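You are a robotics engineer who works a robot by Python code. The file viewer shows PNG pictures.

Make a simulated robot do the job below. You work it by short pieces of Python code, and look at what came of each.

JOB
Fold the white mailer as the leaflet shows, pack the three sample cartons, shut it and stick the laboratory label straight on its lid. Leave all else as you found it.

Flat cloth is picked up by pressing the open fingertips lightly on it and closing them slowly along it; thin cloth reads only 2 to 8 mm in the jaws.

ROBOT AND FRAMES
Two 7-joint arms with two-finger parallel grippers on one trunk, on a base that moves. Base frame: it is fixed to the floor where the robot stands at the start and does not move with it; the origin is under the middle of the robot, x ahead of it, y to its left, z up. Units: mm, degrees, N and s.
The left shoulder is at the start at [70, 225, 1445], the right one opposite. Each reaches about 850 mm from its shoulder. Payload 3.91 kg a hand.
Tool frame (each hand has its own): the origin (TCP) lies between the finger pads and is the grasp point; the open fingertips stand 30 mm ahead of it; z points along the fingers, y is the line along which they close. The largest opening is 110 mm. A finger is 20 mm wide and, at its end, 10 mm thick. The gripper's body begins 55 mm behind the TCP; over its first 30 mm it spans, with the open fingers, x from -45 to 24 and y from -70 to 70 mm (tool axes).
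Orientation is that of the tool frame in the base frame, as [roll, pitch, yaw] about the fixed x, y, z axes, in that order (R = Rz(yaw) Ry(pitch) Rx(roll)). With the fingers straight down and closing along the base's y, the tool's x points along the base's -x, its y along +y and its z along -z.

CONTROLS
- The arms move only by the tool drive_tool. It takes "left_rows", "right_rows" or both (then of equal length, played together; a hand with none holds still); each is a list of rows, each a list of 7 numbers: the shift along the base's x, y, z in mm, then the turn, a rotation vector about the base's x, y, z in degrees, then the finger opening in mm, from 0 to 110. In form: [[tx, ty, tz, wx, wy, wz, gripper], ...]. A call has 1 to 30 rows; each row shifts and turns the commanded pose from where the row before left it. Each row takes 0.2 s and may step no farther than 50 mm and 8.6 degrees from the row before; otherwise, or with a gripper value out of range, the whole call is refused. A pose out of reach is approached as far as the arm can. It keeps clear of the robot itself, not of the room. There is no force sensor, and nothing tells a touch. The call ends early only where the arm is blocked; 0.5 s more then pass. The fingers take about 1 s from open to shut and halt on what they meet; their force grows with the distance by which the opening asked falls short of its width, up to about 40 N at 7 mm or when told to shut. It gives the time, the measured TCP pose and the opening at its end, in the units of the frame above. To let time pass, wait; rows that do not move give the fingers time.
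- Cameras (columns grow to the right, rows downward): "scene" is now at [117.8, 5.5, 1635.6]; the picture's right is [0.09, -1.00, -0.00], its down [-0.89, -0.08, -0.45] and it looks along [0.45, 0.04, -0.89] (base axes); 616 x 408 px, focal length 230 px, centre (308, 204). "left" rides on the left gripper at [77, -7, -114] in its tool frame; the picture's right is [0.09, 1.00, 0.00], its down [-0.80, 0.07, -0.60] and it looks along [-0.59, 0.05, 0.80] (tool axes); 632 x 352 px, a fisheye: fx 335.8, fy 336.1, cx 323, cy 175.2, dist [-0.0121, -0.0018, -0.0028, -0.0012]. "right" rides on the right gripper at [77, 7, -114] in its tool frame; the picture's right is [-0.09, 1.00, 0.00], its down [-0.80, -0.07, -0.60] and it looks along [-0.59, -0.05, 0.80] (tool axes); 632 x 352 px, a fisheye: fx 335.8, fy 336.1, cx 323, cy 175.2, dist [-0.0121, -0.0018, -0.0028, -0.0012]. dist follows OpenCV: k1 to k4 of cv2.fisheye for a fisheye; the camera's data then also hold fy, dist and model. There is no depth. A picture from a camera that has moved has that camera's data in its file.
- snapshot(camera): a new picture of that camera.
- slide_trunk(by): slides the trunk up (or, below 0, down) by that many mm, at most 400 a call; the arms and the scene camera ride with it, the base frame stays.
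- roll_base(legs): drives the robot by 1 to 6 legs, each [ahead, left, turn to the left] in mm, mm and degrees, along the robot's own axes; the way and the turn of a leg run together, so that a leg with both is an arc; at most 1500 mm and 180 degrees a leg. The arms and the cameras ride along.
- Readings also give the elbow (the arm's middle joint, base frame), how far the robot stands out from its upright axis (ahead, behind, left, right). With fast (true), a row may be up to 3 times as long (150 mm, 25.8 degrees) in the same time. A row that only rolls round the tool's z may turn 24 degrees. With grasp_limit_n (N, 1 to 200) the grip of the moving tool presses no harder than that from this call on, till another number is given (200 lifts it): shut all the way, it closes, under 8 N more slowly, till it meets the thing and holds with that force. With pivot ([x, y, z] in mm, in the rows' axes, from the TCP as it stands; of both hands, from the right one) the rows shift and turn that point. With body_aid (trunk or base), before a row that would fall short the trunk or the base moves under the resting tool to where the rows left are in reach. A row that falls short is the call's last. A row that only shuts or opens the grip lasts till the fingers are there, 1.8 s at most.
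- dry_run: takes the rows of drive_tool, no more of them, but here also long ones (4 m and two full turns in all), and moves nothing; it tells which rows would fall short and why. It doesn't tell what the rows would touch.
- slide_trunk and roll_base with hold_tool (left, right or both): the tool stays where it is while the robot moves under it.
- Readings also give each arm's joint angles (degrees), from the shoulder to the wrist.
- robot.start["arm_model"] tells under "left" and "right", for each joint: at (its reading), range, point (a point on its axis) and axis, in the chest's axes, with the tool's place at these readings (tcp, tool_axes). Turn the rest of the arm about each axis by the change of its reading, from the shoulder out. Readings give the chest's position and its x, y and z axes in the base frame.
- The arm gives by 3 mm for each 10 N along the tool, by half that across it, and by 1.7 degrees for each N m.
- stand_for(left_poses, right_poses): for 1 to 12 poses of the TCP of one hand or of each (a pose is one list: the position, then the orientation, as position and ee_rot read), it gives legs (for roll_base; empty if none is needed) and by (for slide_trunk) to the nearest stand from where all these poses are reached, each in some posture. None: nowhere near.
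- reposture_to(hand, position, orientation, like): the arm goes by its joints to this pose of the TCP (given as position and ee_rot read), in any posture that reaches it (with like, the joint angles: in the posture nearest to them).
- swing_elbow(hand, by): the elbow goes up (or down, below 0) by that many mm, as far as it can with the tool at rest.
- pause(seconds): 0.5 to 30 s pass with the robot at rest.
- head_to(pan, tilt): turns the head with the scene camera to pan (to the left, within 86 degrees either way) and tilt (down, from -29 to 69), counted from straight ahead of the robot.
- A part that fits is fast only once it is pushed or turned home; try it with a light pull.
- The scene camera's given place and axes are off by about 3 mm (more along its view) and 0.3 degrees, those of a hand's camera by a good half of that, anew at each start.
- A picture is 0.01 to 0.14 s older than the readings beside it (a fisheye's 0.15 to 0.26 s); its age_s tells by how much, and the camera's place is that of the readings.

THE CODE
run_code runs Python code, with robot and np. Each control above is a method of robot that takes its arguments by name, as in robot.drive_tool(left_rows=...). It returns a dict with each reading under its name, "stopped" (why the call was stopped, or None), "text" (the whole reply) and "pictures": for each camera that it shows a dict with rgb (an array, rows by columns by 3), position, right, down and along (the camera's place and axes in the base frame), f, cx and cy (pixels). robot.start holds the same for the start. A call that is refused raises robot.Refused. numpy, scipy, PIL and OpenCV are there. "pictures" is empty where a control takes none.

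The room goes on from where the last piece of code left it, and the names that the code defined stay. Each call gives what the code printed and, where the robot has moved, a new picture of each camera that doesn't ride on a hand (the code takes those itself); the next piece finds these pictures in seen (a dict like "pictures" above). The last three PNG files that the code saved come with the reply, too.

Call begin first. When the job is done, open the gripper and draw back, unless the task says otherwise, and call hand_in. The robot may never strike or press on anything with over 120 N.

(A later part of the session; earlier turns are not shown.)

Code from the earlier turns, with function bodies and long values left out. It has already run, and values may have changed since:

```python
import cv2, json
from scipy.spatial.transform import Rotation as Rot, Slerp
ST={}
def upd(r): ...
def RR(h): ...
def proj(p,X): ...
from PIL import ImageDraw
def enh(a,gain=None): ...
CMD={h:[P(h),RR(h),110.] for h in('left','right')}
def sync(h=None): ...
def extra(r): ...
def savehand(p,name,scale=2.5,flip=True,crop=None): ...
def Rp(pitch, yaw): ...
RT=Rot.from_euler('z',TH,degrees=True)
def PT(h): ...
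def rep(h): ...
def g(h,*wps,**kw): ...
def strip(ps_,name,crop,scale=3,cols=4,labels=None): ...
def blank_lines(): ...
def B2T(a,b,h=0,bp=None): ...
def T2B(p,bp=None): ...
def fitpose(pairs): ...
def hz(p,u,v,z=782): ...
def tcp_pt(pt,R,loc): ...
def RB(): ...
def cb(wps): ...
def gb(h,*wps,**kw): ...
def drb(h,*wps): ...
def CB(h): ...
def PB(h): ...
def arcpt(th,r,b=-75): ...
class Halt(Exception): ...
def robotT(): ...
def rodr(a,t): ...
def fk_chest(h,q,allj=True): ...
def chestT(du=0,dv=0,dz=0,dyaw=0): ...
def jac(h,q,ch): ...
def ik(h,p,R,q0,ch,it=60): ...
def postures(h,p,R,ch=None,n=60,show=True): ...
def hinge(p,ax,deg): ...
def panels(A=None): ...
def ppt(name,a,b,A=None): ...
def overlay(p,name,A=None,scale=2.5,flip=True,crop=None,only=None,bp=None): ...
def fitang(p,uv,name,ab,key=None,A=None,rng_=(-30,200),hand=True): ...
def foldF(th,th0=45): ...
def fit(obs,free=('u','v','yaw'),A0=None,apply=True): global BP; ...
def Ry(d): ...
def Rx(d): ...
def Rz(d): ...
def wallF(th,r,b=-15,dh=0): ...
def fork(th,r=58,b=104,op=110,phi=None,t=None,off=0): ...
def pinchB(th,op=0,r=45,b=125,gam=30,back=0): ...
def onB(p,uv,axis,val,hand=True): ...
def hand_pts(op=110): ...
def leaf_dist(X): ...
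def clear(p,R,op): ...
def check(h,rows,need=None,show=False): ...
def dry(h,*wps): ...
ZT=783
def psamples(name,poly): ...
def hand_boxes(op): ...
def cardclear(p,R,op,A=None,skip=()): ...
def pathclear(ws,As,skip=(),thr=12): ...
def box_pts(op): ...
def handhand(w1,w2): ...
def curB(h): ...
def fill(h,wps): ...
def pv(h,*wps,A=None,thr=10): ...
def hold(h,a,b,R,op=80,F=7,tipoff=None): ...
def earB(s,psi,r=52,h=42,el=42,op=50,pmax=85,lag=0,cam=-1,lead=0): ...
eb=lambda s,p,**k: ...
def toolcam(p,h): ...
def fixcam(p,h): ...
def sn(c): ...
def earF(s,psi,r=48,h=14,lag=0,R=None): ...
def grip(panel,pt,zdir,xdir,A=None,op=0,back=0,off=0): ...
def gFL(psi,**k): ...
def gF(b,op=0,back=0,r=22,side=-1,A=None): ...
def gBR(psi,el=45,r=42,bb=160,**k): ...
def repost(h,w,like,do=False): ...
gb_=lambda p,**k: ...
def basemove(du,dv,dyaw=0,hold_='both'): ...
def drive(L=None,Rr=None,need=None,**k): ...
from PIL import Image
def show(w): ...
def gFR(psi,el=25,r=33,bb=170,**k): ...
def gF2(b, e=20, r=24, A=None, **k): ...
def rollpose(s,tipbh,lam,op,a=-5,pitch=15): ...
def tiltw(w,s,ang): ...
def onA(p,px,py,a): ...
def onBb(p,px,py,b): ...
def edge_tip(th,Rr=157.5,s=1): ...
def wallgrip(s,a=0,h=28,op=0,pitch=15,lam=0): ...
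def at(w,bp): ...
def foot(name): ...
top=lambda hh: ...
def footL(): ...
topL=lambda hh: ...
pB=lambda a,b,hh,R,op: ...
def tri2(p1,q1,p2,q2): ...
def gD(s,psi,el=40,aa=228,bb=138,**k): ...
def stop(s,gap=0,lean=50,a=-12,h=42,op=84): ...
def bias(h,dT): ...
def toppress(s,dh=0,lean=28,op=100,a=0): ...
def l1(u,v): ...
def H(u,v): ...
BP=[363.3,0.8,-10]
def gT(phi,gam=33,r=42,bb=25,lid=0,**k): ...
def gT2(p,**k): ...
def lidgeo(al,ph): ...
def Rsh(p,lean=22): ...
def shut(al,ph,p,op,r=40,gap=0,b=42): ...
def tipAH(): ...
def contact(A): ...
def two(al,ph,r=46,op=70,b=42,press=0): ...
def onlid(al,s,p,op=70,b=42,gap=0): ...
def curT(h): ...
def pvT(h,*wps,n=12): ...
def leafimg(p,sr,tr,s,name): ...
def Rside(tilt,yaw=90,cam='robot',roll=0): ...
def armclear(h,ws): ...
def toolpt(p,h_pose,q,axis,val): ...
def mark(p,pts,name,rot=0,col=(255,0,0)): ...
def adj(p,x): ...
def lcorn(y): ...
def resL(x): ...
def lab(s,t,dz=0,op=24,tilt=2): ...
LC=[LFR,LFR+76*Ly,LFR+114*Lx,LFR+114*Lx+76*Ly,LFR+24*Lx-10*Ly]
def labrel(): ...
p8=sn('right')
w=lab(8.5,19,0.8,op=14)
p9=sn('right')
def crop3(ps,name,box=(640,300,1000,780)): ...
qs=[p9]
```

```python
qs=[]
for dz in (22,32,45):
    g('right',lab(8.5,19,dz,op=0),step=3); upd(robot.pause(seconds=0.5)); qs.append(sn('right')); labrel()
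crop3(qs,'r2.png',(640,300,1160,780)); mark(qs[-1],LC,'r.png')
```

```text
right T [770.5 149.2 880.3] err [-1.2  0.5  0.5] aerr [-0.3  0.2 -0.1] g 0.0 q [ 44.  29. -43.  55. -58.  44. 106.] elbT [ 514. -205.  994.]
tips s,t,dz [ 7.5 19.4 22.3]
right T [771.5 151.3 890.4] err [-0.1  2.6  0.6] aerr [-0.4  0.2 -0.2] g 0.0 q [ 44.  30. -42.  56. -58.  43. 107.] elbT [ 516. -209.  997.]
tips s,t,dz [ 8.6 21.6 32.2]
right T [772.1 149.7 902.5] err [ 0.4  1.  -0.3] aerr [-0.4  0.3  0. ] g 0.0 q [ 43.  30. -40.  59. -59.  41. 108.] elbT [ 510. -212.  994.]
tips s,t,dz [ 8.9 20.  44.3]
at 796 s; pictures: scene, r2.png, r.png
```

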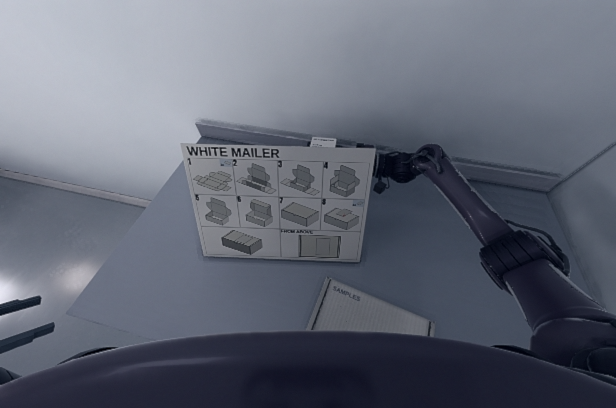

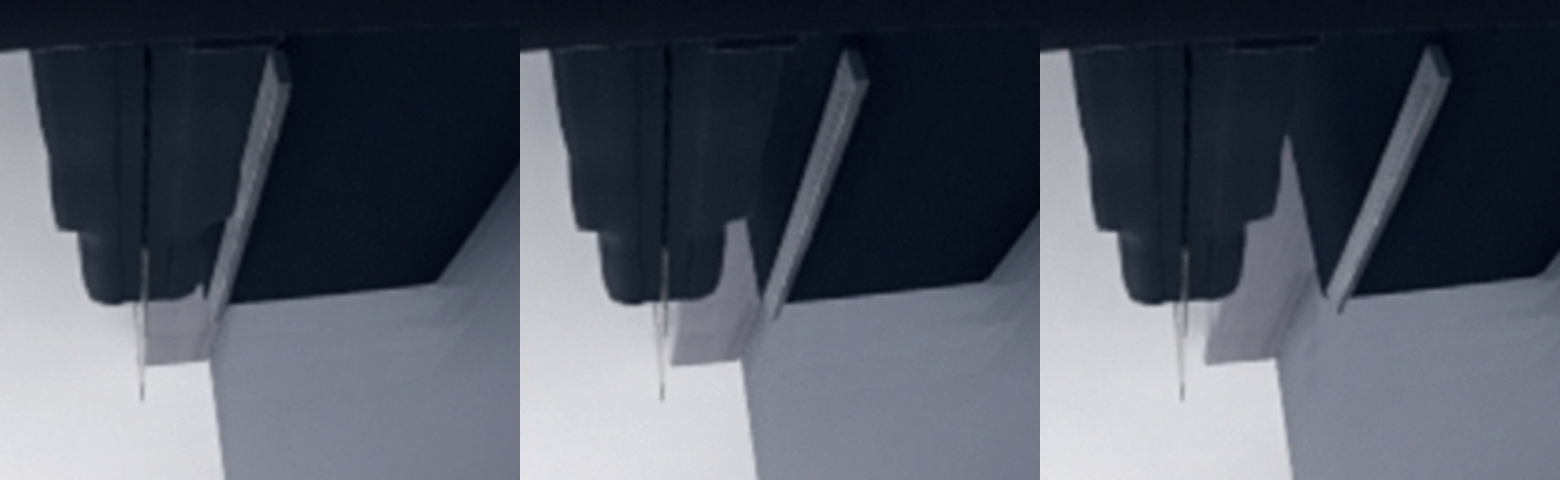

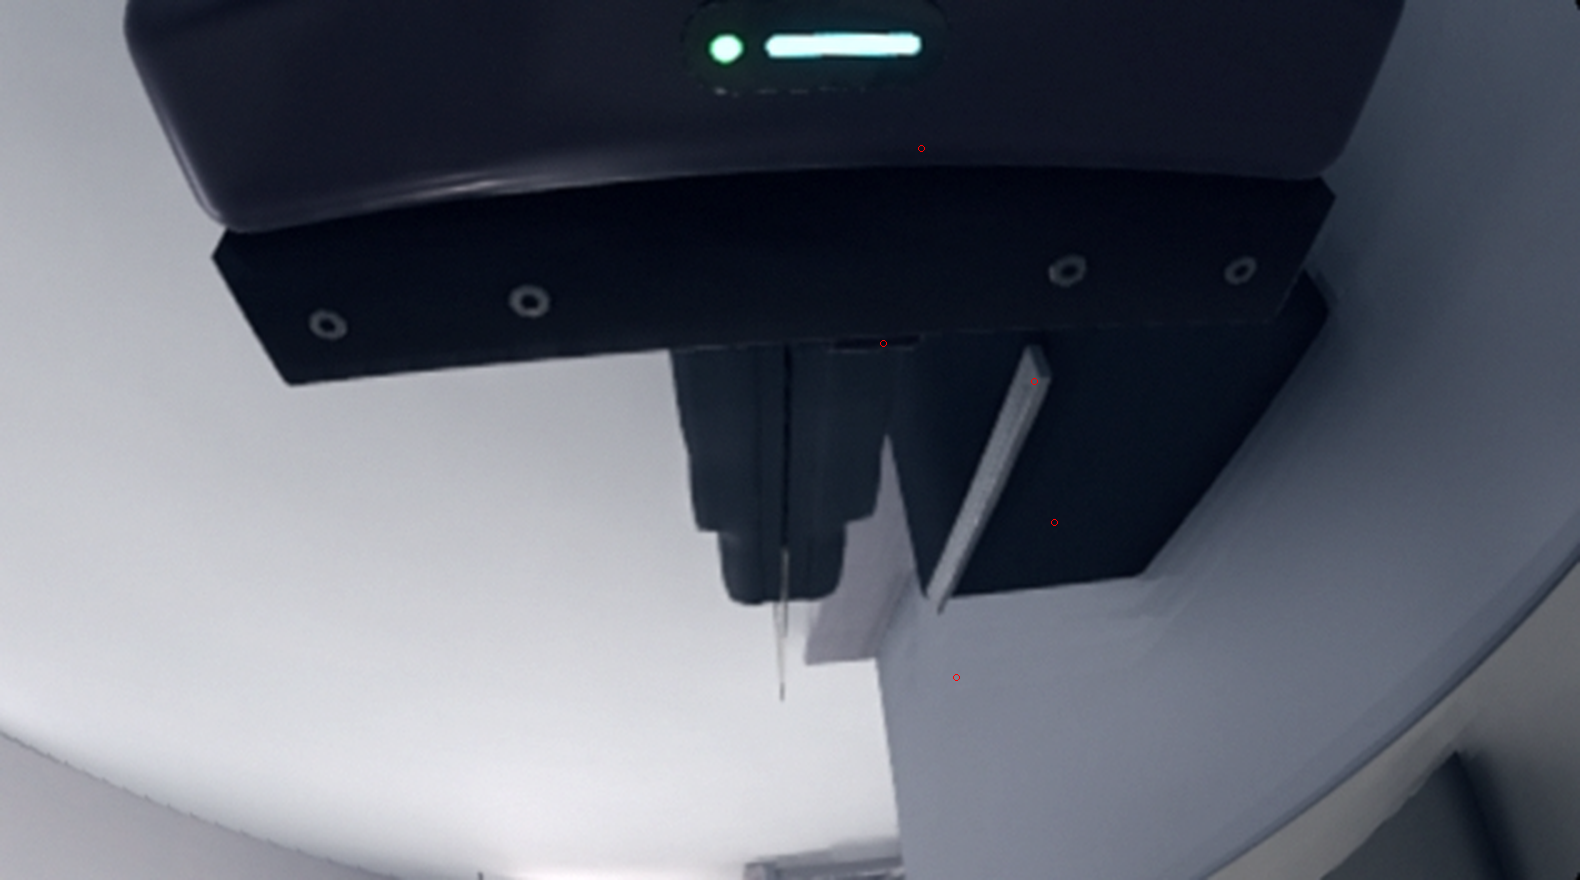

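```python
Rg=RT.inv()*CMD['right'][1]
WR=[((775,-40,930),Rg,0),((700,-90,950),Rg,0),((600,-100,960),Rg,0)]
armclear('right',pvT('right',*WR))
g('right',WR[0],step=20); upd(robot.pause(seconds=0.5)); pq=sn('right'); mark(pq,LC,'r.png')
ps=sn('scene'); Image.fromarray(enh(ps['rgb'])).crop((280,80,520,240)).resize((1440,960),Image.LANCZOS).save('s.png')
```

```text
{'wall': 247, 'back': 85, 'leaf': 47, 'table': 58, 'tips': 111}
box 139 hand-hand 702
right {'wall': 247, 'back': 85, 'leaf': 60, 'table': 61, 'tips': 114}
every row is in reach 
arm axis: leaflet 168 wall 209 q [-20.  58.  19. 101. -72.  57. 108.] elb [ 316. -382. 1028.]
right T [774.1 -40.3 929.4] err [-0.9 -0.3 -0.6] aerr [-0.3  0.2 -0.1] g 0.0 q [ 48.  51. -49.  56. -71.  64.  99.] elbT [ 501. -301. 1054.]
at 799 s; pictures: scene, r.png, s.png
```

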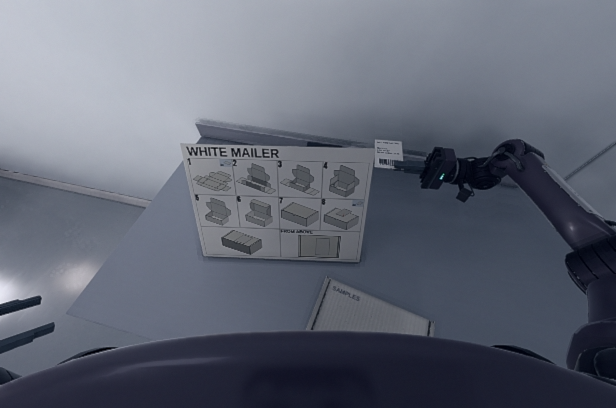

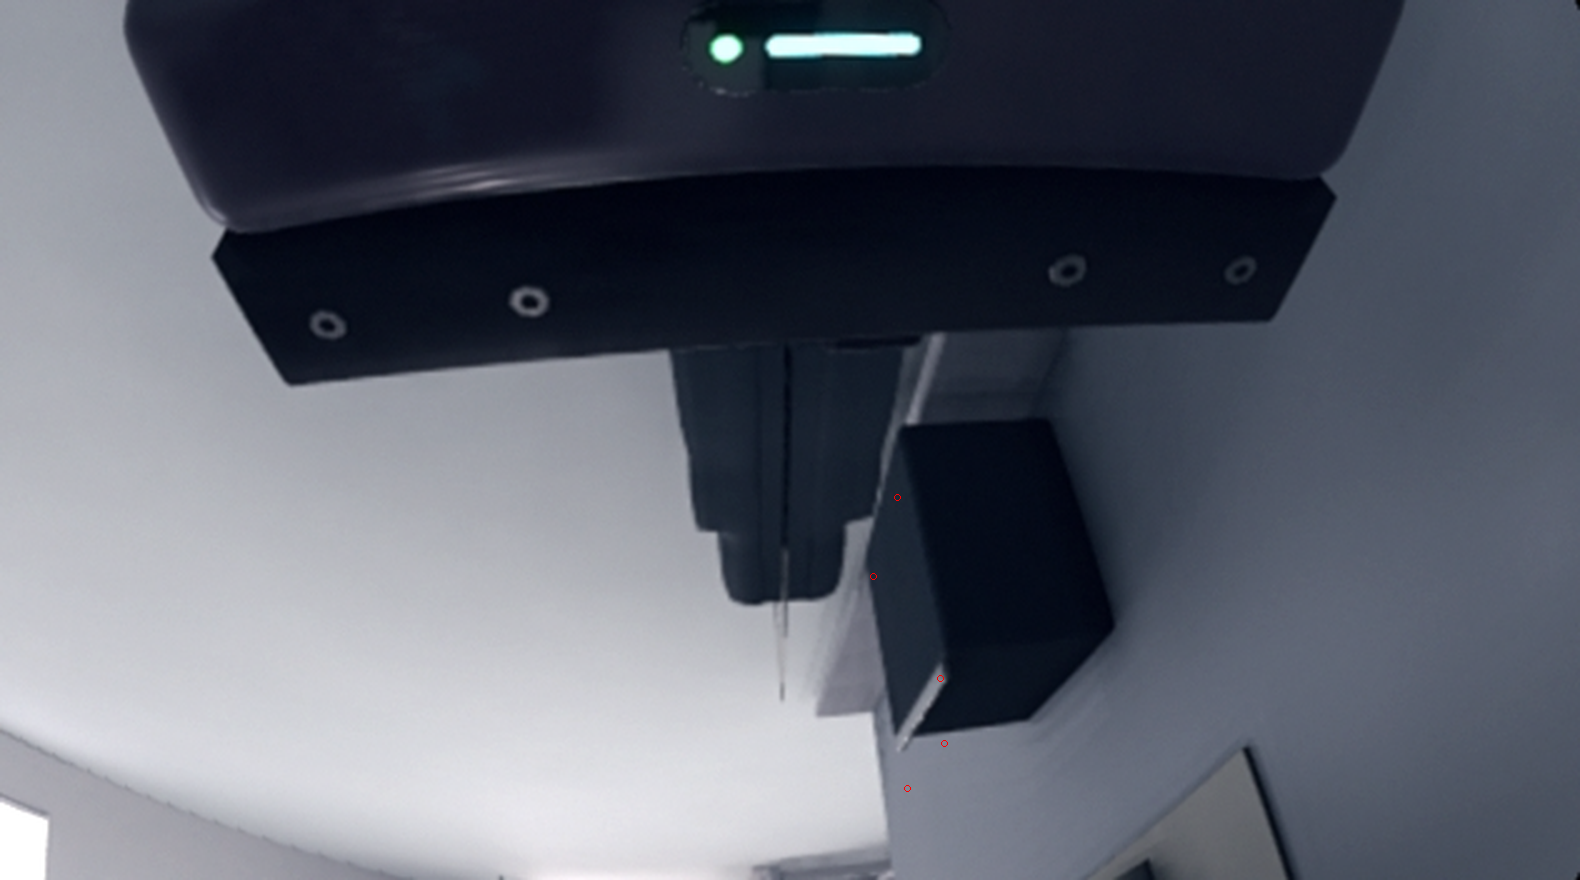

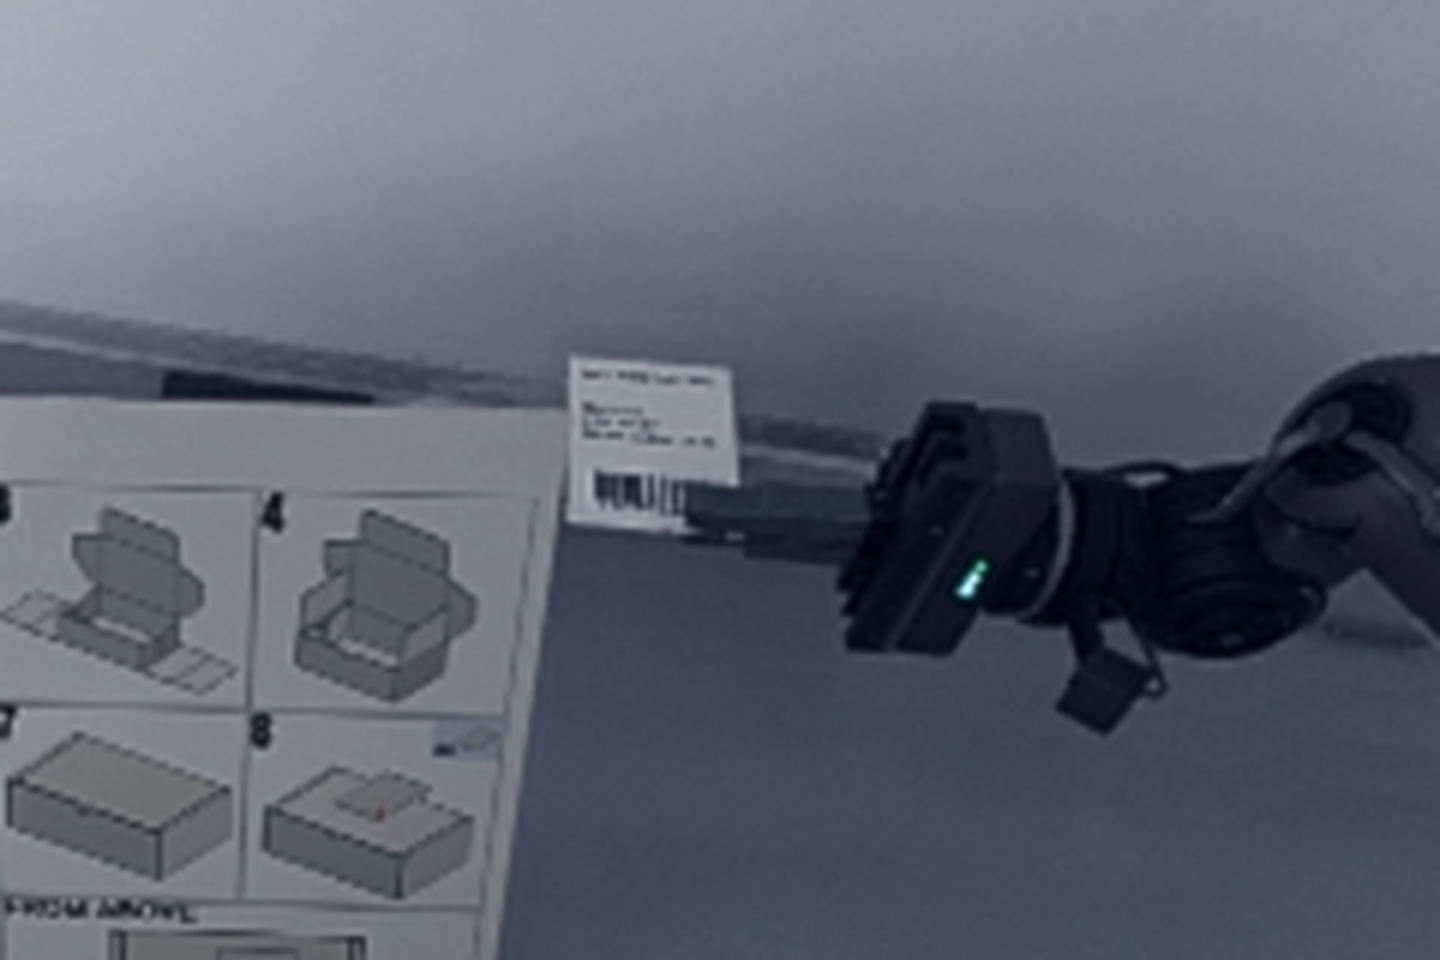

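```python
g('right',((740,-120,950),Rg,0),step=20)
r=upd(robot.slide_trunk(by=100)); print(extra(r)); sync(); rep('right')
basemove(-200,25,0,hold_=None)
pq=sn('right'); crop3([p9,pq],'r2.png')
```

```text
right T [ 737.8 -121.7  950.3] err [-2.2 -1.7  0.3] aerr [-0.3  0.2 -0.1] g 0.0 q [ 46.  65. -54.  64. -70.  74.  99.] elbT [ 463. -352. 1092.]
[]
right T [ 737.2 -121.1 1049.9] err [0. 0. 0.] aerr [0. 0. 0.] g 0.0 q [ 46.  66. -53.  65. -68.  74. 101.] elbT [ 460. -358. 1192.]
[] [-37.1 100.7   0. ] 14.3
left T [ 20.3 692.8 972.9] err [0. 0. 0.] aerr [0. 0. 0.] g 70.0 q [  73.  131. -107.   98.  -39.   49.   27.] elbT [-255.  529. 1325.]
right T [ 533.   -99.2 1050.9] err [0. 0. 0.] aerr [0. 0. 0.] g 0.0 q [ 46.  66. -53.  65. -68.  74. 101.] elbT [ 254. -334. 1189.]
at 805 s; pictures: scene, r2.png
```

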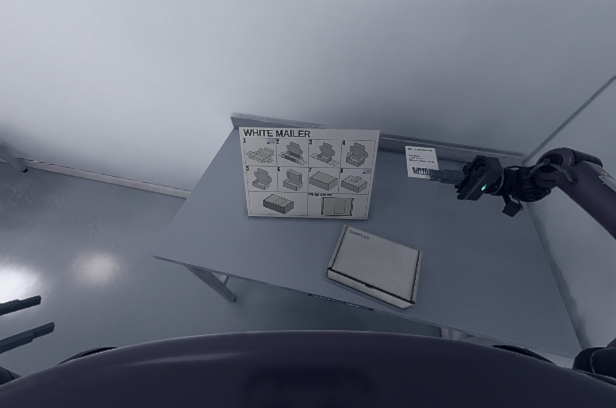

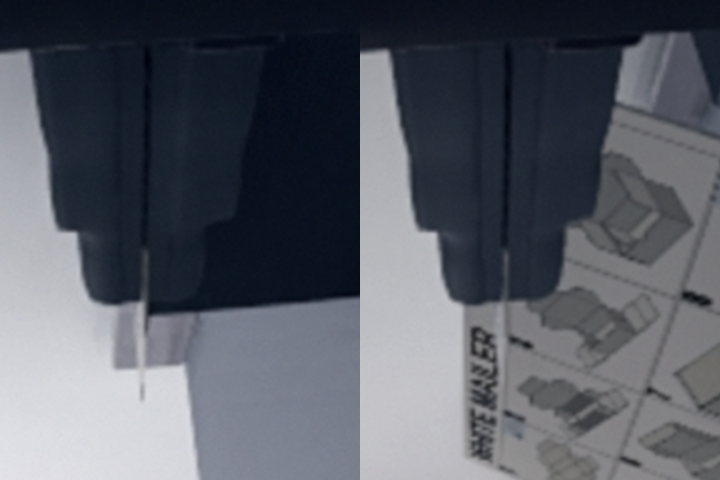

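```python
print(ST['stands out'])
basemove(0,0,-14.3,hold_=None); print(ST['stands out'])
upd(robot.head_to(pan=-12,tilt=55))
WL=[((270,400,1000),Rp(35,-75),108),((365,130,985),Rp(10,-100),108)]
armclear('left',pvT('left',*WL))
```

```text
[539.0, 265.0, 709.0, 586.0]
[] [-35.2  98.9   0. ] 0.4
left T [159.2 660.6 974.7] err [0. 0. 0.] aerr [0. 0. 0.] g 70.0 q [  73.  131. -107.   98.  -39.   49.   27.] elbT [-143.  566. 1327.]
right T [ 468.4 -229.5 1050.2] err [0. 0. 0.] aerr [0. 0. 0.] g 0.0 q [ 46.  66. -53.  65. -68.  74. 101.] elbT [ 141. -392. 1190.]
[539.0, 265.0, 709.0, 586.0]
{'wall': 674, 'back': 493, 'leaf': 161, 'table': 237, 'tips': 174}
box 93 hand-hand 297
left {'wall': 674, 'back': 493, 'leaf': 161, 'table': 238, 'tips': 174}
every row is in reach 
arm axis: leaflet 314 wall 753 q [ 82.  28. -87. 107. -82.  -3.  68.] elb [ 300.  451. 1242.]
at 807 s; pictures: scene
```

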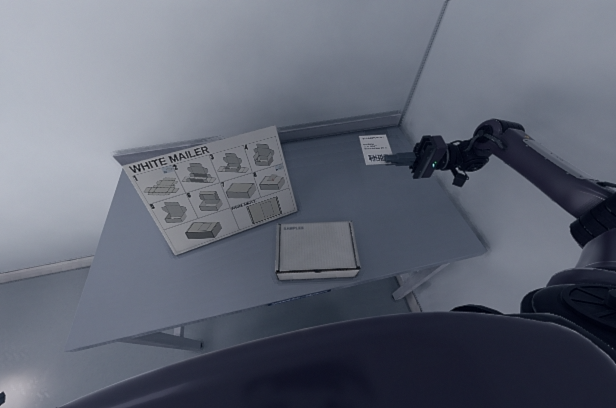

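```python
ps0=sn('scene')
WL=[((270,400,1000),Rp(35,-75),108),((372,65,960),Rp(18,-100),108)]
armclear('left',pvT('left',*WL))
g('left',*WL); upd(robot.pause(seconds=0.7)); pl1=sn('left'); savehand(pl1,'l.png')
def orthoB(p,h,ar,br,s,name,bp=None,grid=20):
    bp=BP if bp is None else bp
    A_,B_=np.meshgrid(np.arange(ar[1],ar[0],-1/s),np.arange(br[1],br[0],-1/s),indexing='ij')
    Rb=Rot.from_euler('z',bp[2],degrees=True); X=Rb.apply(np.stack([A_.ravel(),B_.ravel(),0*A_.ravel()],1))+[bp[0],bp[1],ZT+h]
    uv=proj(p,X).reshape(A_.shape+(2,)).astype(np.float32); raw=cv2.remap(p['rgb'],uv[...,0],uv[...,1],cv2.INTER_CUBIC)
    im=Image.fromarray(enh(raw)); d=ImageDraw.Draw(im)
    if grid:
        for x in range(int(np.ceil(ar[0]/grid))*grid,int(ar[1]),grid):
            v=(ar[1]-x)*s; d.text((2,v-5),str(x),fill=(255,255,0))
            for y in range(int(np.ceil(br[0]/grid))*grid,int(br[1]),grid):
                u=(br[1]-y)*s; d.line([(u-2,v),(u+2,v)],fill=(255,0,0)); d.line([(u,v-2),(u,v+2)],fill=(255,0,0))
        for y in range(int(np.ceil(br[0]/grid))*grid,int(br[1]),grid): d.text(((br[1]-y)*s-8,2),str(y),fill=(255,255,0))
    if name: im.save(name)
    return raw
orthoB(pl1,76.5,(-100,100),(-140,140),4,'o1.png'); orthoB(ps0,76.5,(-100,100),(-140,140),4,'o2.png');
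```

```text
{'wall': 618, 'back': 484, 'leaf': 155, 'table': 225, 'tips': 149}
box 66 hand-hand 242
left {'wall': 618, 'back': 484, 'leaf': 155, 'table': 225, 'tips': 149}
every row is in reach 
arm axis: leaflet 295 wall 714 q [ 79.  22. -89.  99. -72.  -3.  65.] elb [ 309.  420. 1224.]
left T [373.3  68.2 960.3] err [1.3 3.2 0.3] aerr [-0.2  0.  -0.1] g 107.8 q [ 78.  23. -88. 101. -72.  -4.  65.] elbT [ 308.  428. 1224.]
at 812 s; pictures: scene, l.png, o1.png, o2.png
```

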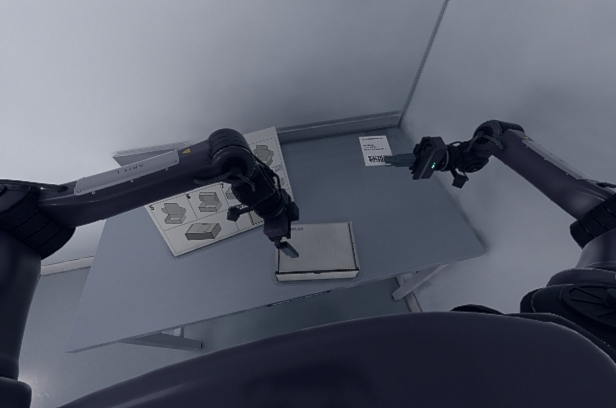

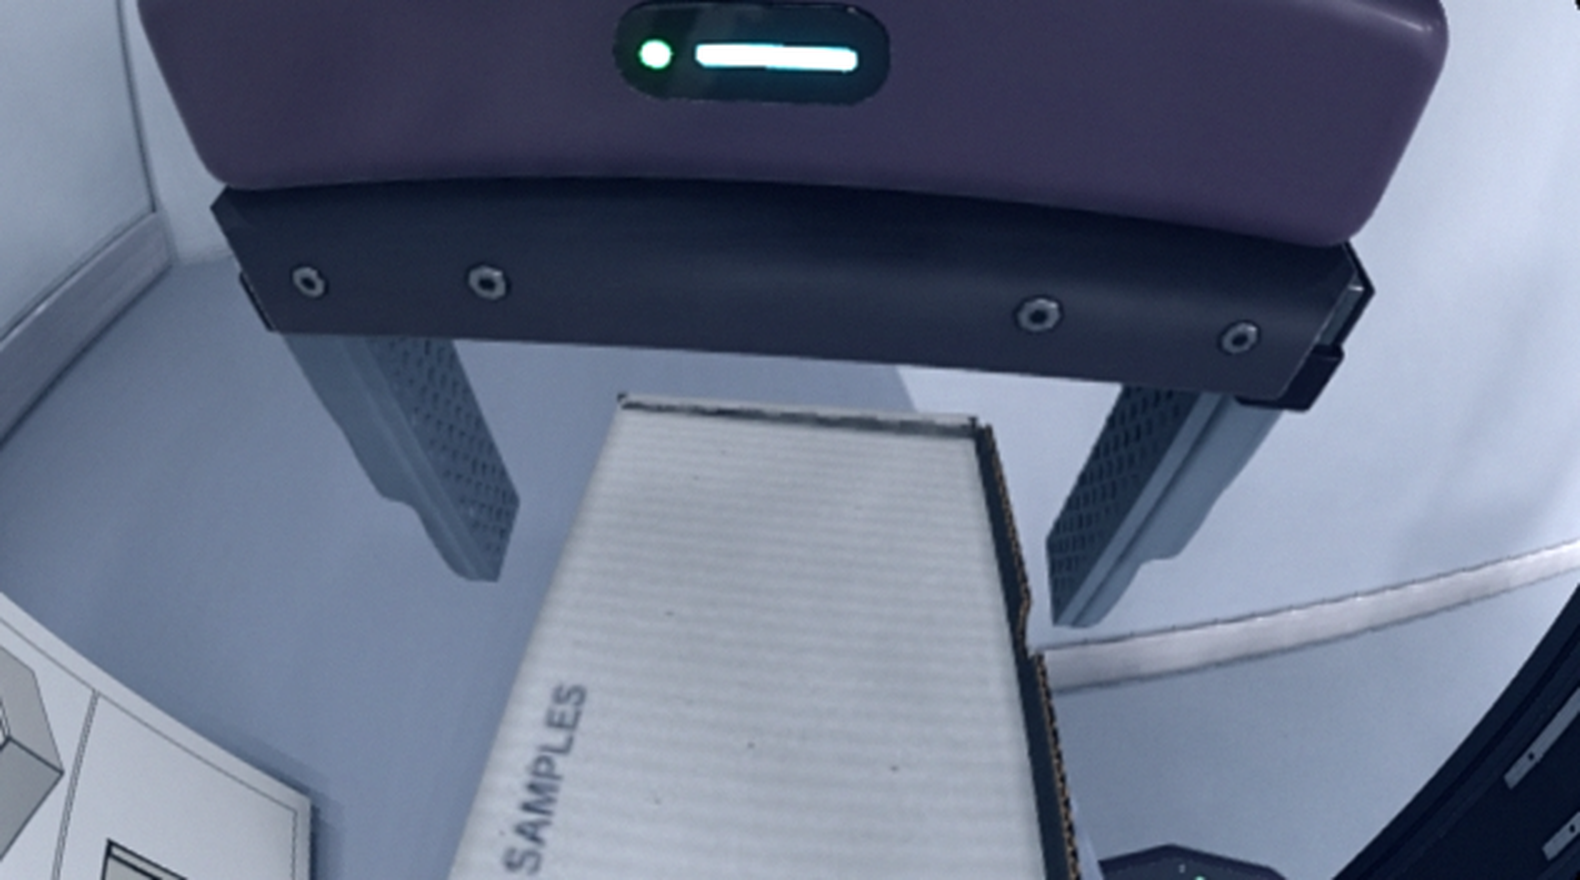

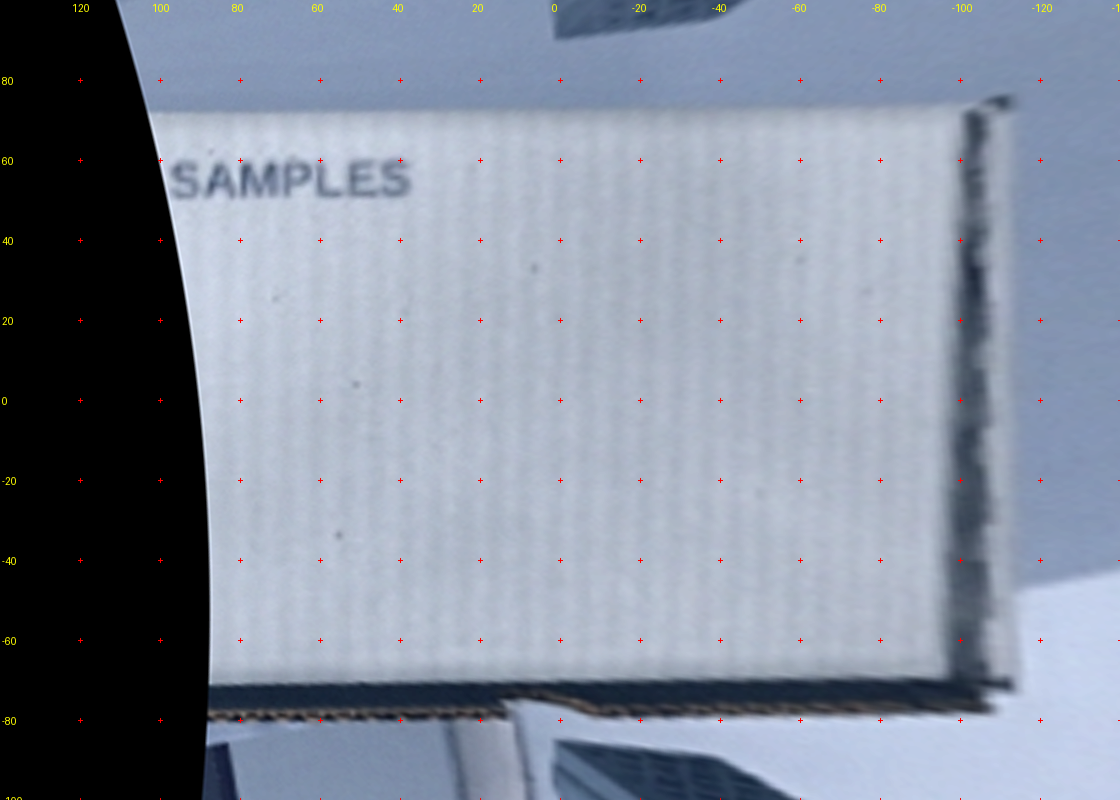

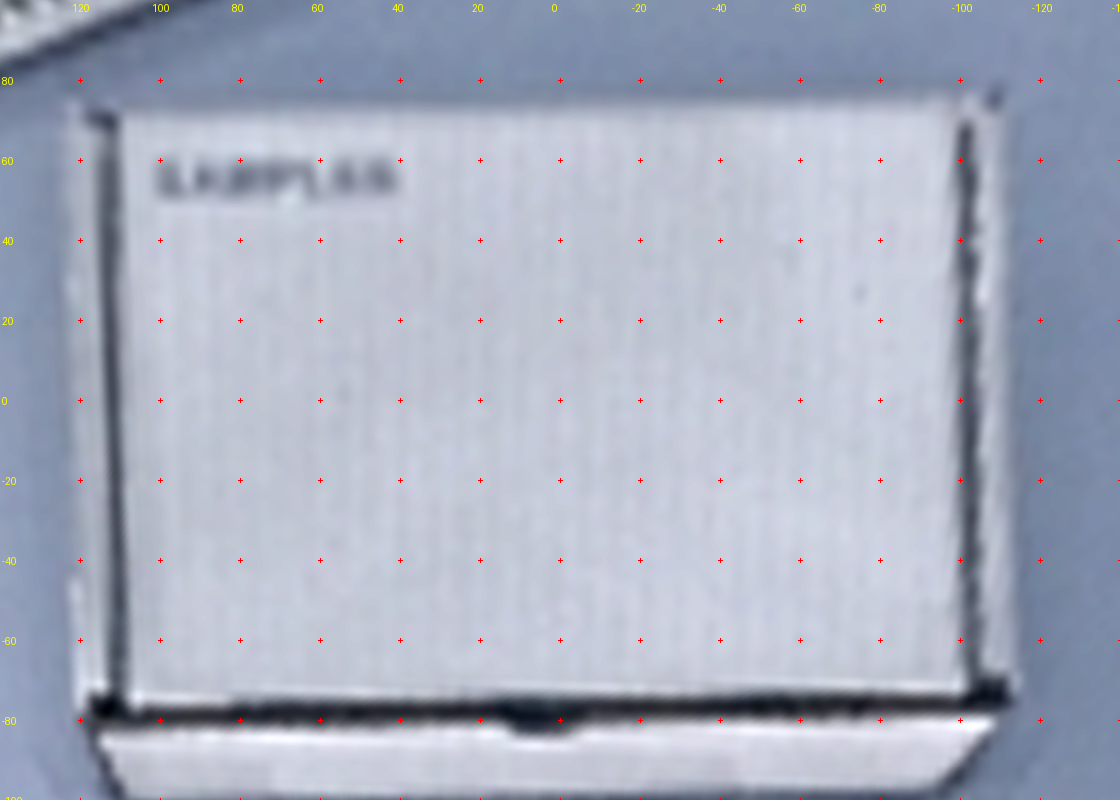

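```python
BP0=list(BP); print(BP, type(BP))
c=B2T(0.5,3,0); BP[0],BP[1],BP[2]=c[0],c[1],-9.4; print(BP)
for pit,yaw in [(15,0),(25,0),(25,-20)]:
    w=pB(45,-21,78,Rp(pit,yaw),40); print(pit,yaw); postures('left',w[0],w[1],n=25)
LT=dict(FR=np.array([9.3,0,8.1]),FL=np.array([9.3,0,84.1]),BR=np.array([-104.7,0,8.1]),BL=np.array([-104.7,0,84.1]))
def labB(a_far,b_mid,h_far,rol,yaw=0,tilt=0,op=0):
    "B waypoint: middle of the label's far edge at (a_far,b_mid,h_far), far end lowered by rol"
    R=Rot.from_euler('z',yaw,degrees=True)*Rot.from_euler('y',rol,degrees=True)*Rside(tilt,90,'robot')
    return (tcp_pt(np.array([a_far,b_mid,h_far],float),R,(LT['BR']+LT['BL'])/2),R,op)
w=labB(56,-21,77,11.8); print(w[0],{k:(w[0]+w[1].apply(v)).round(1) for k,v in LT.items()})
w=at(w,BP); print(clear(*w)); postures('right',w[0],w[1],n=25);
```

```text
[363.3, 0.8, -10] <class 'list'>
[np.float64(364.3133484095069), np.float64(3.6675991702031587), -9.4]
15 0
[ 23. -13. -39.  79. -63. -94.  94.] elb [ 157.  243. 1018.]
[ 105.  -22. -133.   83.  -44.    4. -172.] elb [ 300.  199. 1338.]
[ 19.  -9. -45.  85. -31. -94.  68.] elb [ 142.  261. 1007.]
[ 19.  -8. -49.  87. -14. -93.  54.] elb [ 139.  267. 1004.]
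[ 19.  -8. -55.  87.  13. -93.  33.] elb [ 140.  269. 1005.]
[ 20.  -8. -59.  85.  31. -94.  19.] elb [ 145.  264. 1008.]
[ 25. -16. -64.  74.  80. -93. -25.] elb [ 160.  223. 1027.]
25 0
[ 45.  -3. -69.  80. -81. -70. 140.] elb [ 249.  291. 1074.]
[ 57.  -2. -82.  81. -79. -57. 152.] elb [ 285.  292. 1120.]
[ 41.  -3. -65.  81. -79. -75. 135.] elb [ 235.  289. 1060.]
[ 68.  -4. -94.  82. -75. -46. 160.] elb [ 307.  286. 1164.]
[ 34.  -4. -58.  83. -72. -81. 122.] elb [ 209.  289. 1039.]
[ 100.  -19. -128.   87.  -52.  -14. -172.] elb [ 309.  211. 1315.]
[ 26.  -1. -56.  88. -46. -86.  94.] elb [ 176.  300. 1017.]
[ 24.  -0. -58.  91. -28. -87.  77.] elb [ 164.  307. 1010.]
[ 22.   1. -62.  92.  -2. -87.  55.] elb [ 155.  310. 1006.]
[ 22.  -0. -65.  92.  15. -87.  41.] elb [ 152.  306. 1005.]
[ 22.  -2. -67.  90.  33. -87.  25.] elb [ 150.  296. 1005.]
[ 17. -14. -64.  82.  77. -78. -22.] elb [ 123.  232. 1008.]
[  9. -23. -54.  80.  81. -66. -37.] elb [  86.  192. 1015.]
25 -20
[ 44.   5. -68.  88. -69. -61. 112.] elb [ 247.  332. 1070.]
[ 30.   2. -55.  89. -62. -73.  91.] elb [ 194.  319. 1026.]
[ 24.   1. -51.  91. -53. -77.  77.] elb [ 167.  315. 1011.]
[ 17.   0. -50.  94. -30. -81.  52.] elb [134. 312. 997.]
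[ 15.  -0. -51.  96. -13. -81.  36.] elb [120. 309. 993.]
[ 13.  -1. -52.  96.   3. -81.  21.] elb [110. 303. 990.]
[ 11.  -5. -55.  94.  32. -80.  -6.] elb [ 98. 281. 990.]
[  5. -18. -50.  89.  64. -72. -45.] elb [  71.  219. 1001.]
[-46.5 -67.1  98.4] {'FR': array([-55.6, -59. , 100.3]), 'FL': array([-55.6,  17. , 100.3]), 'BR': array([ 56., -59.,  77.]), 'BL': array([56., 17., 77.])}
{'wall': np.float64(294.3510294182111), 'back': np.float64(577.0956463916365), 'leaf': np.float64(238.60392493985697), 'table': np.float64(24.187697081636998), 'tips': np.float64(85.1827652779923)}
[-10.  30.   0.  82. -84.  32.  88.] elb [   9. -277. 1020.]
[ -3.  58. -38.  93. -32.  55. 116.] elb [  41. -373. 1107.]
at 812 s; pictures: none, as the robot has not moved
```

```python
WL=[pB(20,110,190,Rp(22,-60),70),pB(45,-10,185,Rp(25,-5),70)]
armclear('left',pvT('left',*WL))
WR=[at(labB(90,-130,190,0),BP),at(labB(56,-21,122,0),BP)]
armclear('right',pvT('right',*WR)); print('hh',handhand(WL[-1],WR[-1]))
```

```text
{'wall': 508, 'back': 464, 'leaf': 154, 'table': 229, 'tips': 152}
box 70 hand-hand 147
left {'wall': 508, 'back': 464, 'leaf': 157, 'table': 235, 'tips': 159}
every row is in reach 
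arm axis: leaflet 296 wall 601 q [ 85.  -1. -92.  94. -84. -30. 169.] elb [ 330.  300. 1251.]
{'wall': 126, 'back': 432, 'leaf': 248, 'table': 56, 'tips': 110}
box 4 hand-hand 83
right {'wall': 136, 'back': 455, 'leaf': 248, 'table': 56, 'tips': 111}
every row is in reach 
arm axis: leaflet 396 wall 180 q [-13.  49. -17.  95. -53.  48.  95.] elb [   9. -350. 1080.]
hh 75.85012488408353
at 812 s; pictures: scene
```

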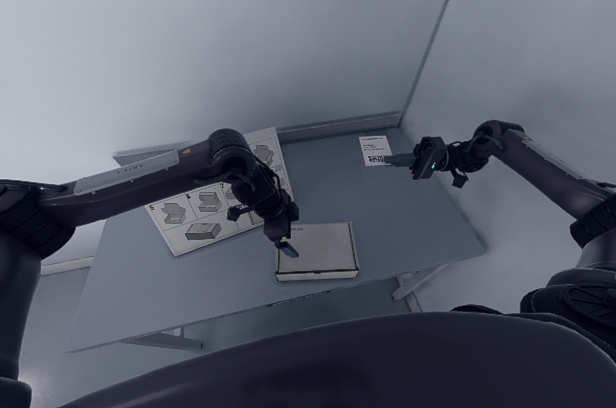

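```python
r=upd(robot.swing_elbow(hand='left',by=-150)); print(extra(r)); rep('left')
armclear('left',pvT('left',*WL))
```

```text
['left hand out of reach, approached as far as the arm can: row 1']
left T [373.7  68.  963.1] err [1.7 3.  3.1] aerr [-0.1  0.  -0.1] g 107.8 q [ 67.  22. -74.  99. -83. -12.  62.] elbT [ 297.  421. 1170.]
{'wall': 508, 'back': 464, 'leaf': 154, 'table': 229, 'tips': 152}
box 70 hand-hand 147
left {'wall': 508, 'back': 464, 'leaf': 157, 'table': 235, 'tips': 159}
every row is in reach 
arm axis: leaflet 296 wall 601 q [ 85.  -1. -92.  95. -84. -30. 169.] elb [ 330.  300. 1251.]
at 813 s; pictures: scene
```

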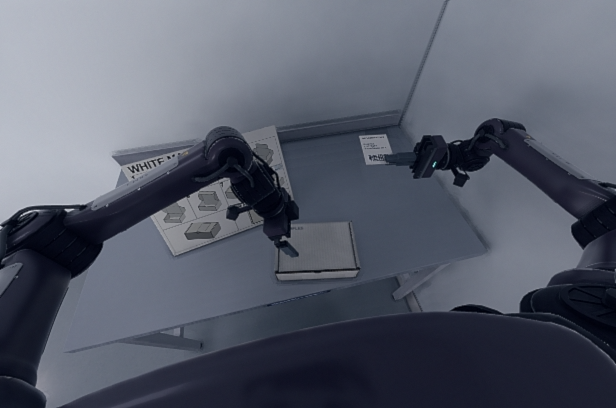

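```python
for dz in (0,90):
  for pit,yaw,hh_ in [(30,-5,160),(30,-5,78)]:
    w=pB(45,-21,hh_,Rp(pit,yaw),40); print('dz',dz,pit,yaw,hh_); postures('left',w[0],w[1],ch=chestT(0,0,dz),n=25)
w=at(labB(56,-21,77,11.8),BP); print('right'); postures('right',w[0],w[1],ch=chestT(0,0,90),n=30);
```

```text
dz 0 30 -5 160
[  20.  -15.  -38.   94.  -84. -101.  107.] elb [ 145.  235. 1013.]
[ 77.  -2. -91.  94. -84. -42. 168.] elb [ 323.  295. 1210.]
[  20.  -15.  -38.   94.  -84. -101.  107.] elb [ 145.  235. 1013.]
[ 22.  -3. -51. 102. -36. -95.  74.] elb [ 154.  293. 1004.]
[ 23.  -1. -55. 103. -19. -94.  61.] elb [ 157.  305. 1005.]
[ 24.   1. -60. 104.  -3. -94.  50.] elb [ 163.  312. 1007.]
[ 31.   0. -74. 101.  48. -96.  13.] elb [ 192.  307. 1023.]
[ 35.  -1. -78.  98.  65. -97.   1.] elb [ 205.  297. 1033.]
[  39.   -3.  -82.   95.   79. -100.   -9.] elb [ 219.  288. 1045.]
dz 0 30 -5 78
[ 46.   3. -74.  88. -69. -70. 131.] elb [ 252.  319. 1072.]
[ 103.  -20. -132.   92.  -47.  -19. -172.] elb [ 304.  206. 1325.]
[ 28.   5. -64.  94. -31. -81.  82.] elb [ 180.  332. 1016.]
[ 26.   5. -64.  95. -19. -82.  70.] elb [ 170.  334. 1011.]
[ 24.   5. -66.  96.  -6. -82.  59.] elb [ 162.  333. 1007.]
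[ 23.   4. -68.  96.  13. -82.  41.] elb [ 153.  327. 1002.]
[ 20.   0. -69.  93.  39. -81.  17.] elb [141. 307. 997.]
[ 12. -11. -63.  88.  67. -72. -19.] elb [101. 251. 993.]
[  1. -23. -50.  87.  71. -58. -41.] elb [  47.  192. 1007.]
dz 90 30 -5 160
[ 47.   3. -77.  87. -66. -68. 131.] elb [ 255.  322. 1167.]
[ 39.   4. -69.  89. -58. -75. 114.] elb [ 224.  326. 1136.]
[ 33.   5. -66.  91. -47. -78. 100.] elb [ 203.  331. 1121.]
[ 102.  -21. -133.   91.  -46.  -19. -172.] elb [ 303.  203. 1411.]
[ 27.   6. -65.  94. -24. -81.  77.] elb [ 177.  336. 1104.]
[ 24.   5. -67.  95.  -2. -81.  56.] elb [ 161.  334. 1096.]
[ 22.   4. -68.  94.  15. -81.  40.] elb [ 151.  327. 1091.]
[ 21.   2. -69.  94.  27. -80.  28.] elb [ 144.  318. 1088.]
[ 16.  -4. -67.  90.  52. -77.   1.] elb [ 122.  286. 1083.]
[ -0. -23. -49.  87.  69. -56. -39.] elb [  42.  192. 1096.]
dz 90 30 -5 78
[ 52.   3. -95.  79. -43. -58. 125.] elb [ 266.  321. 1180.]
[ 44.   5. -88.  80. -36. -63. 110.] elb [ 242.  332. 1153.]
[ 39.   6. -83.  81. -28. -66.  97.] elb [ 220.  338. 1134.]
[ 30.   7. -77.  83. -12. -69.  75.] elb [ 186.  339. 1110.]
[ 24.   5. -73.  83.   3. -69.  58.] elb [ 160.  333. 1096.]
[ 21.   4. -71.  83.  12. -69.  45.] elb [ 142.  324. 1088.]
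[  6.  -9. -57.  79.  42. -60.   1.] elb [  72.  262. 1075.]
[ -1. -17. -47.  78.  48. -52. -17.] elb [  39.  220. 1084.]
right
[  6.  31. -22.  52. -84.  43.  69.] elb [  78. -274. 1107.]
[ 13.  50. -64.  72. -19.  64. 117.] elb [  87. -346. 1167.]
[ 17.  52. -74.  73.  -3.  65. 127.] elb [  96. -350. 1175.]
[  40.   38. -134.   55.   80.   46. -172.] elb [ 180. -300. 1168.]
at 813 s; pictures: none, as the robot has not moved
```

```python
g('right',at(labB(120,-150,210,0),BP),step=20)
r=upd(robot.slide_trunk(by=70,hold_tool='both')); print(extra(r)); sync(); rep('left'); rep('right')
WL=[pB(20,110,170,Rp(30,-60),70),pB(45,-15,165,Rp(30,-5),70)]
armclear('left',pvT('left',*WL))
```

```text
right T [ 346.4 -192.7  993.6] err [-1.  -0.4  0.6] aerr [ 0.   0.3 -0.2] g 0.0 q [-13.  65.  -2.  90. -64.  65.  99.] elbT [  23. -395. 1150.]
[]
left T [374.   68.  962.6] err [0. 0. 0.] aerr [0. 0. 0.] g 107.8 q [ 61.  21. -79.  93. -75. -17.  53.] elbT [ 281.  417. 1212.]
right T [ 346.3 -191.7  992.6] err [0. 0. 0.] aerr [0. 0. 0.] g 0.0 q [  5.  64. -32.  77. -60.  71.  89.] elbT [  63. -388. 1209.]
{'wall': 506, 'back': 469, 'leaf': 146, 'table': 228, 'tips': 153}
box 70 hand-hand 87
left {'wall': 506, 'back': 469, 'leaf': 146, 'table': 229, 'tips': 154}
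every row is in reach 
arm axis: leaflet 293 wall 600 q [ 42.   2. -67.  89. -75. -74. 130.] elb [ 239.  317. 1131.]
at 817 s; pictures: scene
```

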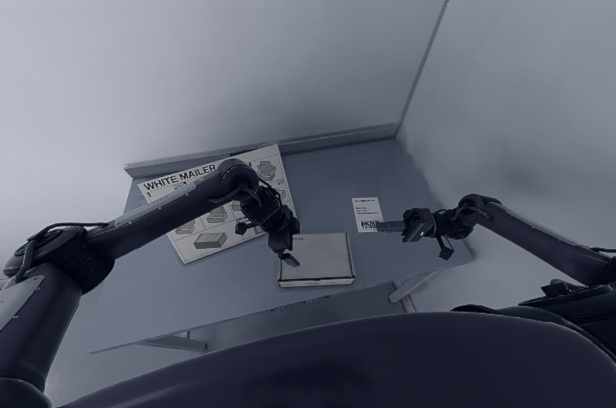

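```python
WR=[at(labB(56,-100,122,0),BP)]
armclear('right',pvT('right',*WR))
g('right',*WR,step=20); g('left',*WL); upd(robot.pause(seconds=0.7)); pl2=sn('left'); savehand(pl2,'l.png')
```

```text
{'wall': 163, 'back': 545, 'leaf': 287, 'table': 56, 'tips': 110}
box 34 hand-hand 165
right {'wall': 177, 'back': 558, 'leaf': 287, 'table': 55, 'tips': 110}
every row is in reach 
arm axis: leaflet 460 wall 202 q [  2.  55. -41.  73. -54.  67.  82.] elb [  56. -365. 1166.]
right T [ 291.7 -130.2  905.2] err [-0.8  2.3  0.2] aerr [ 0.  -0.  -0.1] g 0.0 q [  1.  56. -39.  74. -54.  66.  81.] elbT [  53. -362. 1168.]
left T [391.  -16.3 971.4] err [-0.7 -1.5 -2.6] aerr [0.2 0.3 0.2] g 70.2 q [ 43.   2. -68.  89. -76. -74. 132.] elbT [ 243.  316. 1132.]
at 823 s; pictures: scene, l.png
```

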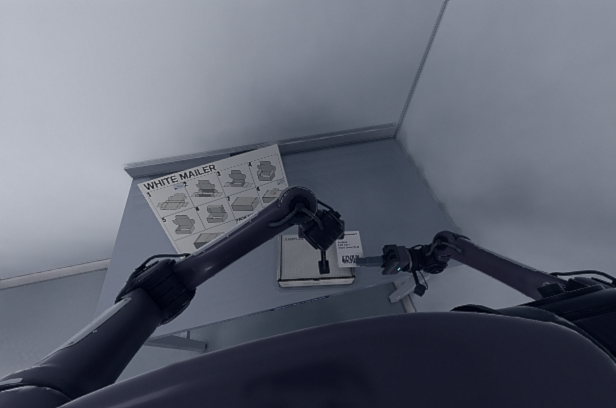

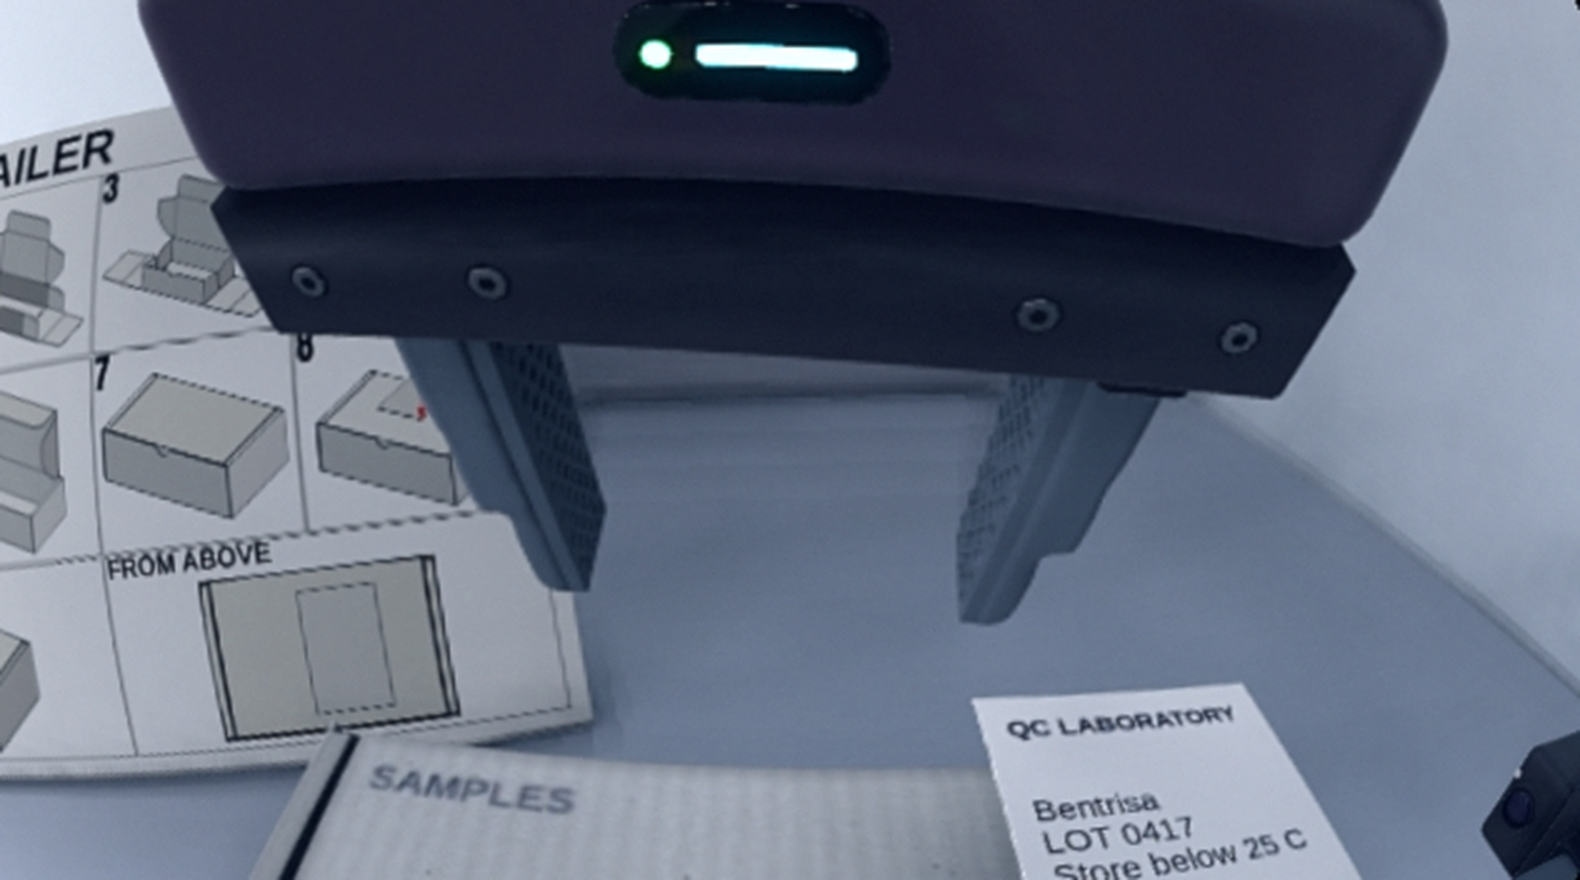

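```python
hr2=(PT('right'),RT.inv()*RR('right'))
WL=[pB(-25,5,175,Rp(24,-10),100)]
armclear('left',pvT('left',*WL)); print(handhand(WL[-1],at(labB(56,-28,122,0),BP)))
g('left',*WL); gb('right',labB(56,-28,122,0),step=12); upd(robot.pause(seconds=0.7)); pl3=sn('left'); savehand(pl3,'l.png'); hr3=(PT('right'),RT.inv()*RR('right'))
pr3=sn('right'); savehand(pr3,'r.png')
```

```text
{'wall': 508, 'back': 515, 'leaf': 185, 'table': 232, 'tips': 164}
box 82 hand-hand 73
left {'wall': 521, 'back': 536, 'leaf': 200, 'table': 238, 'tips': 169}
every row is in reach 
no ik [374.6  -6.2 977.1]
arm axis: leaflet 377 wall 603 q [  7.  -8. -38. 103. -84. -99. 101.] elb [  84.  270. 1057.]
37.774509509766276
left T [329.   17.2 983.4] err [ 0.1  0.5 -2. ] aerr [ 0.1 -0.   0. ] g 99.6 q [  8.  -6. -40. 104. -81. -98. 100.] elbT [  87.  281. 1055.]
right T [303.8 -58.5 907.4] err [-0.3  3.   2.4] aerr [ 0.1 -0.  -0.1] g 0.0 q [ -2.  48. -33.  80. -51.  54.  87.] elbT [  42. -341. 1138.]
at 827 s; pictures: scene, l.png, r.png
```

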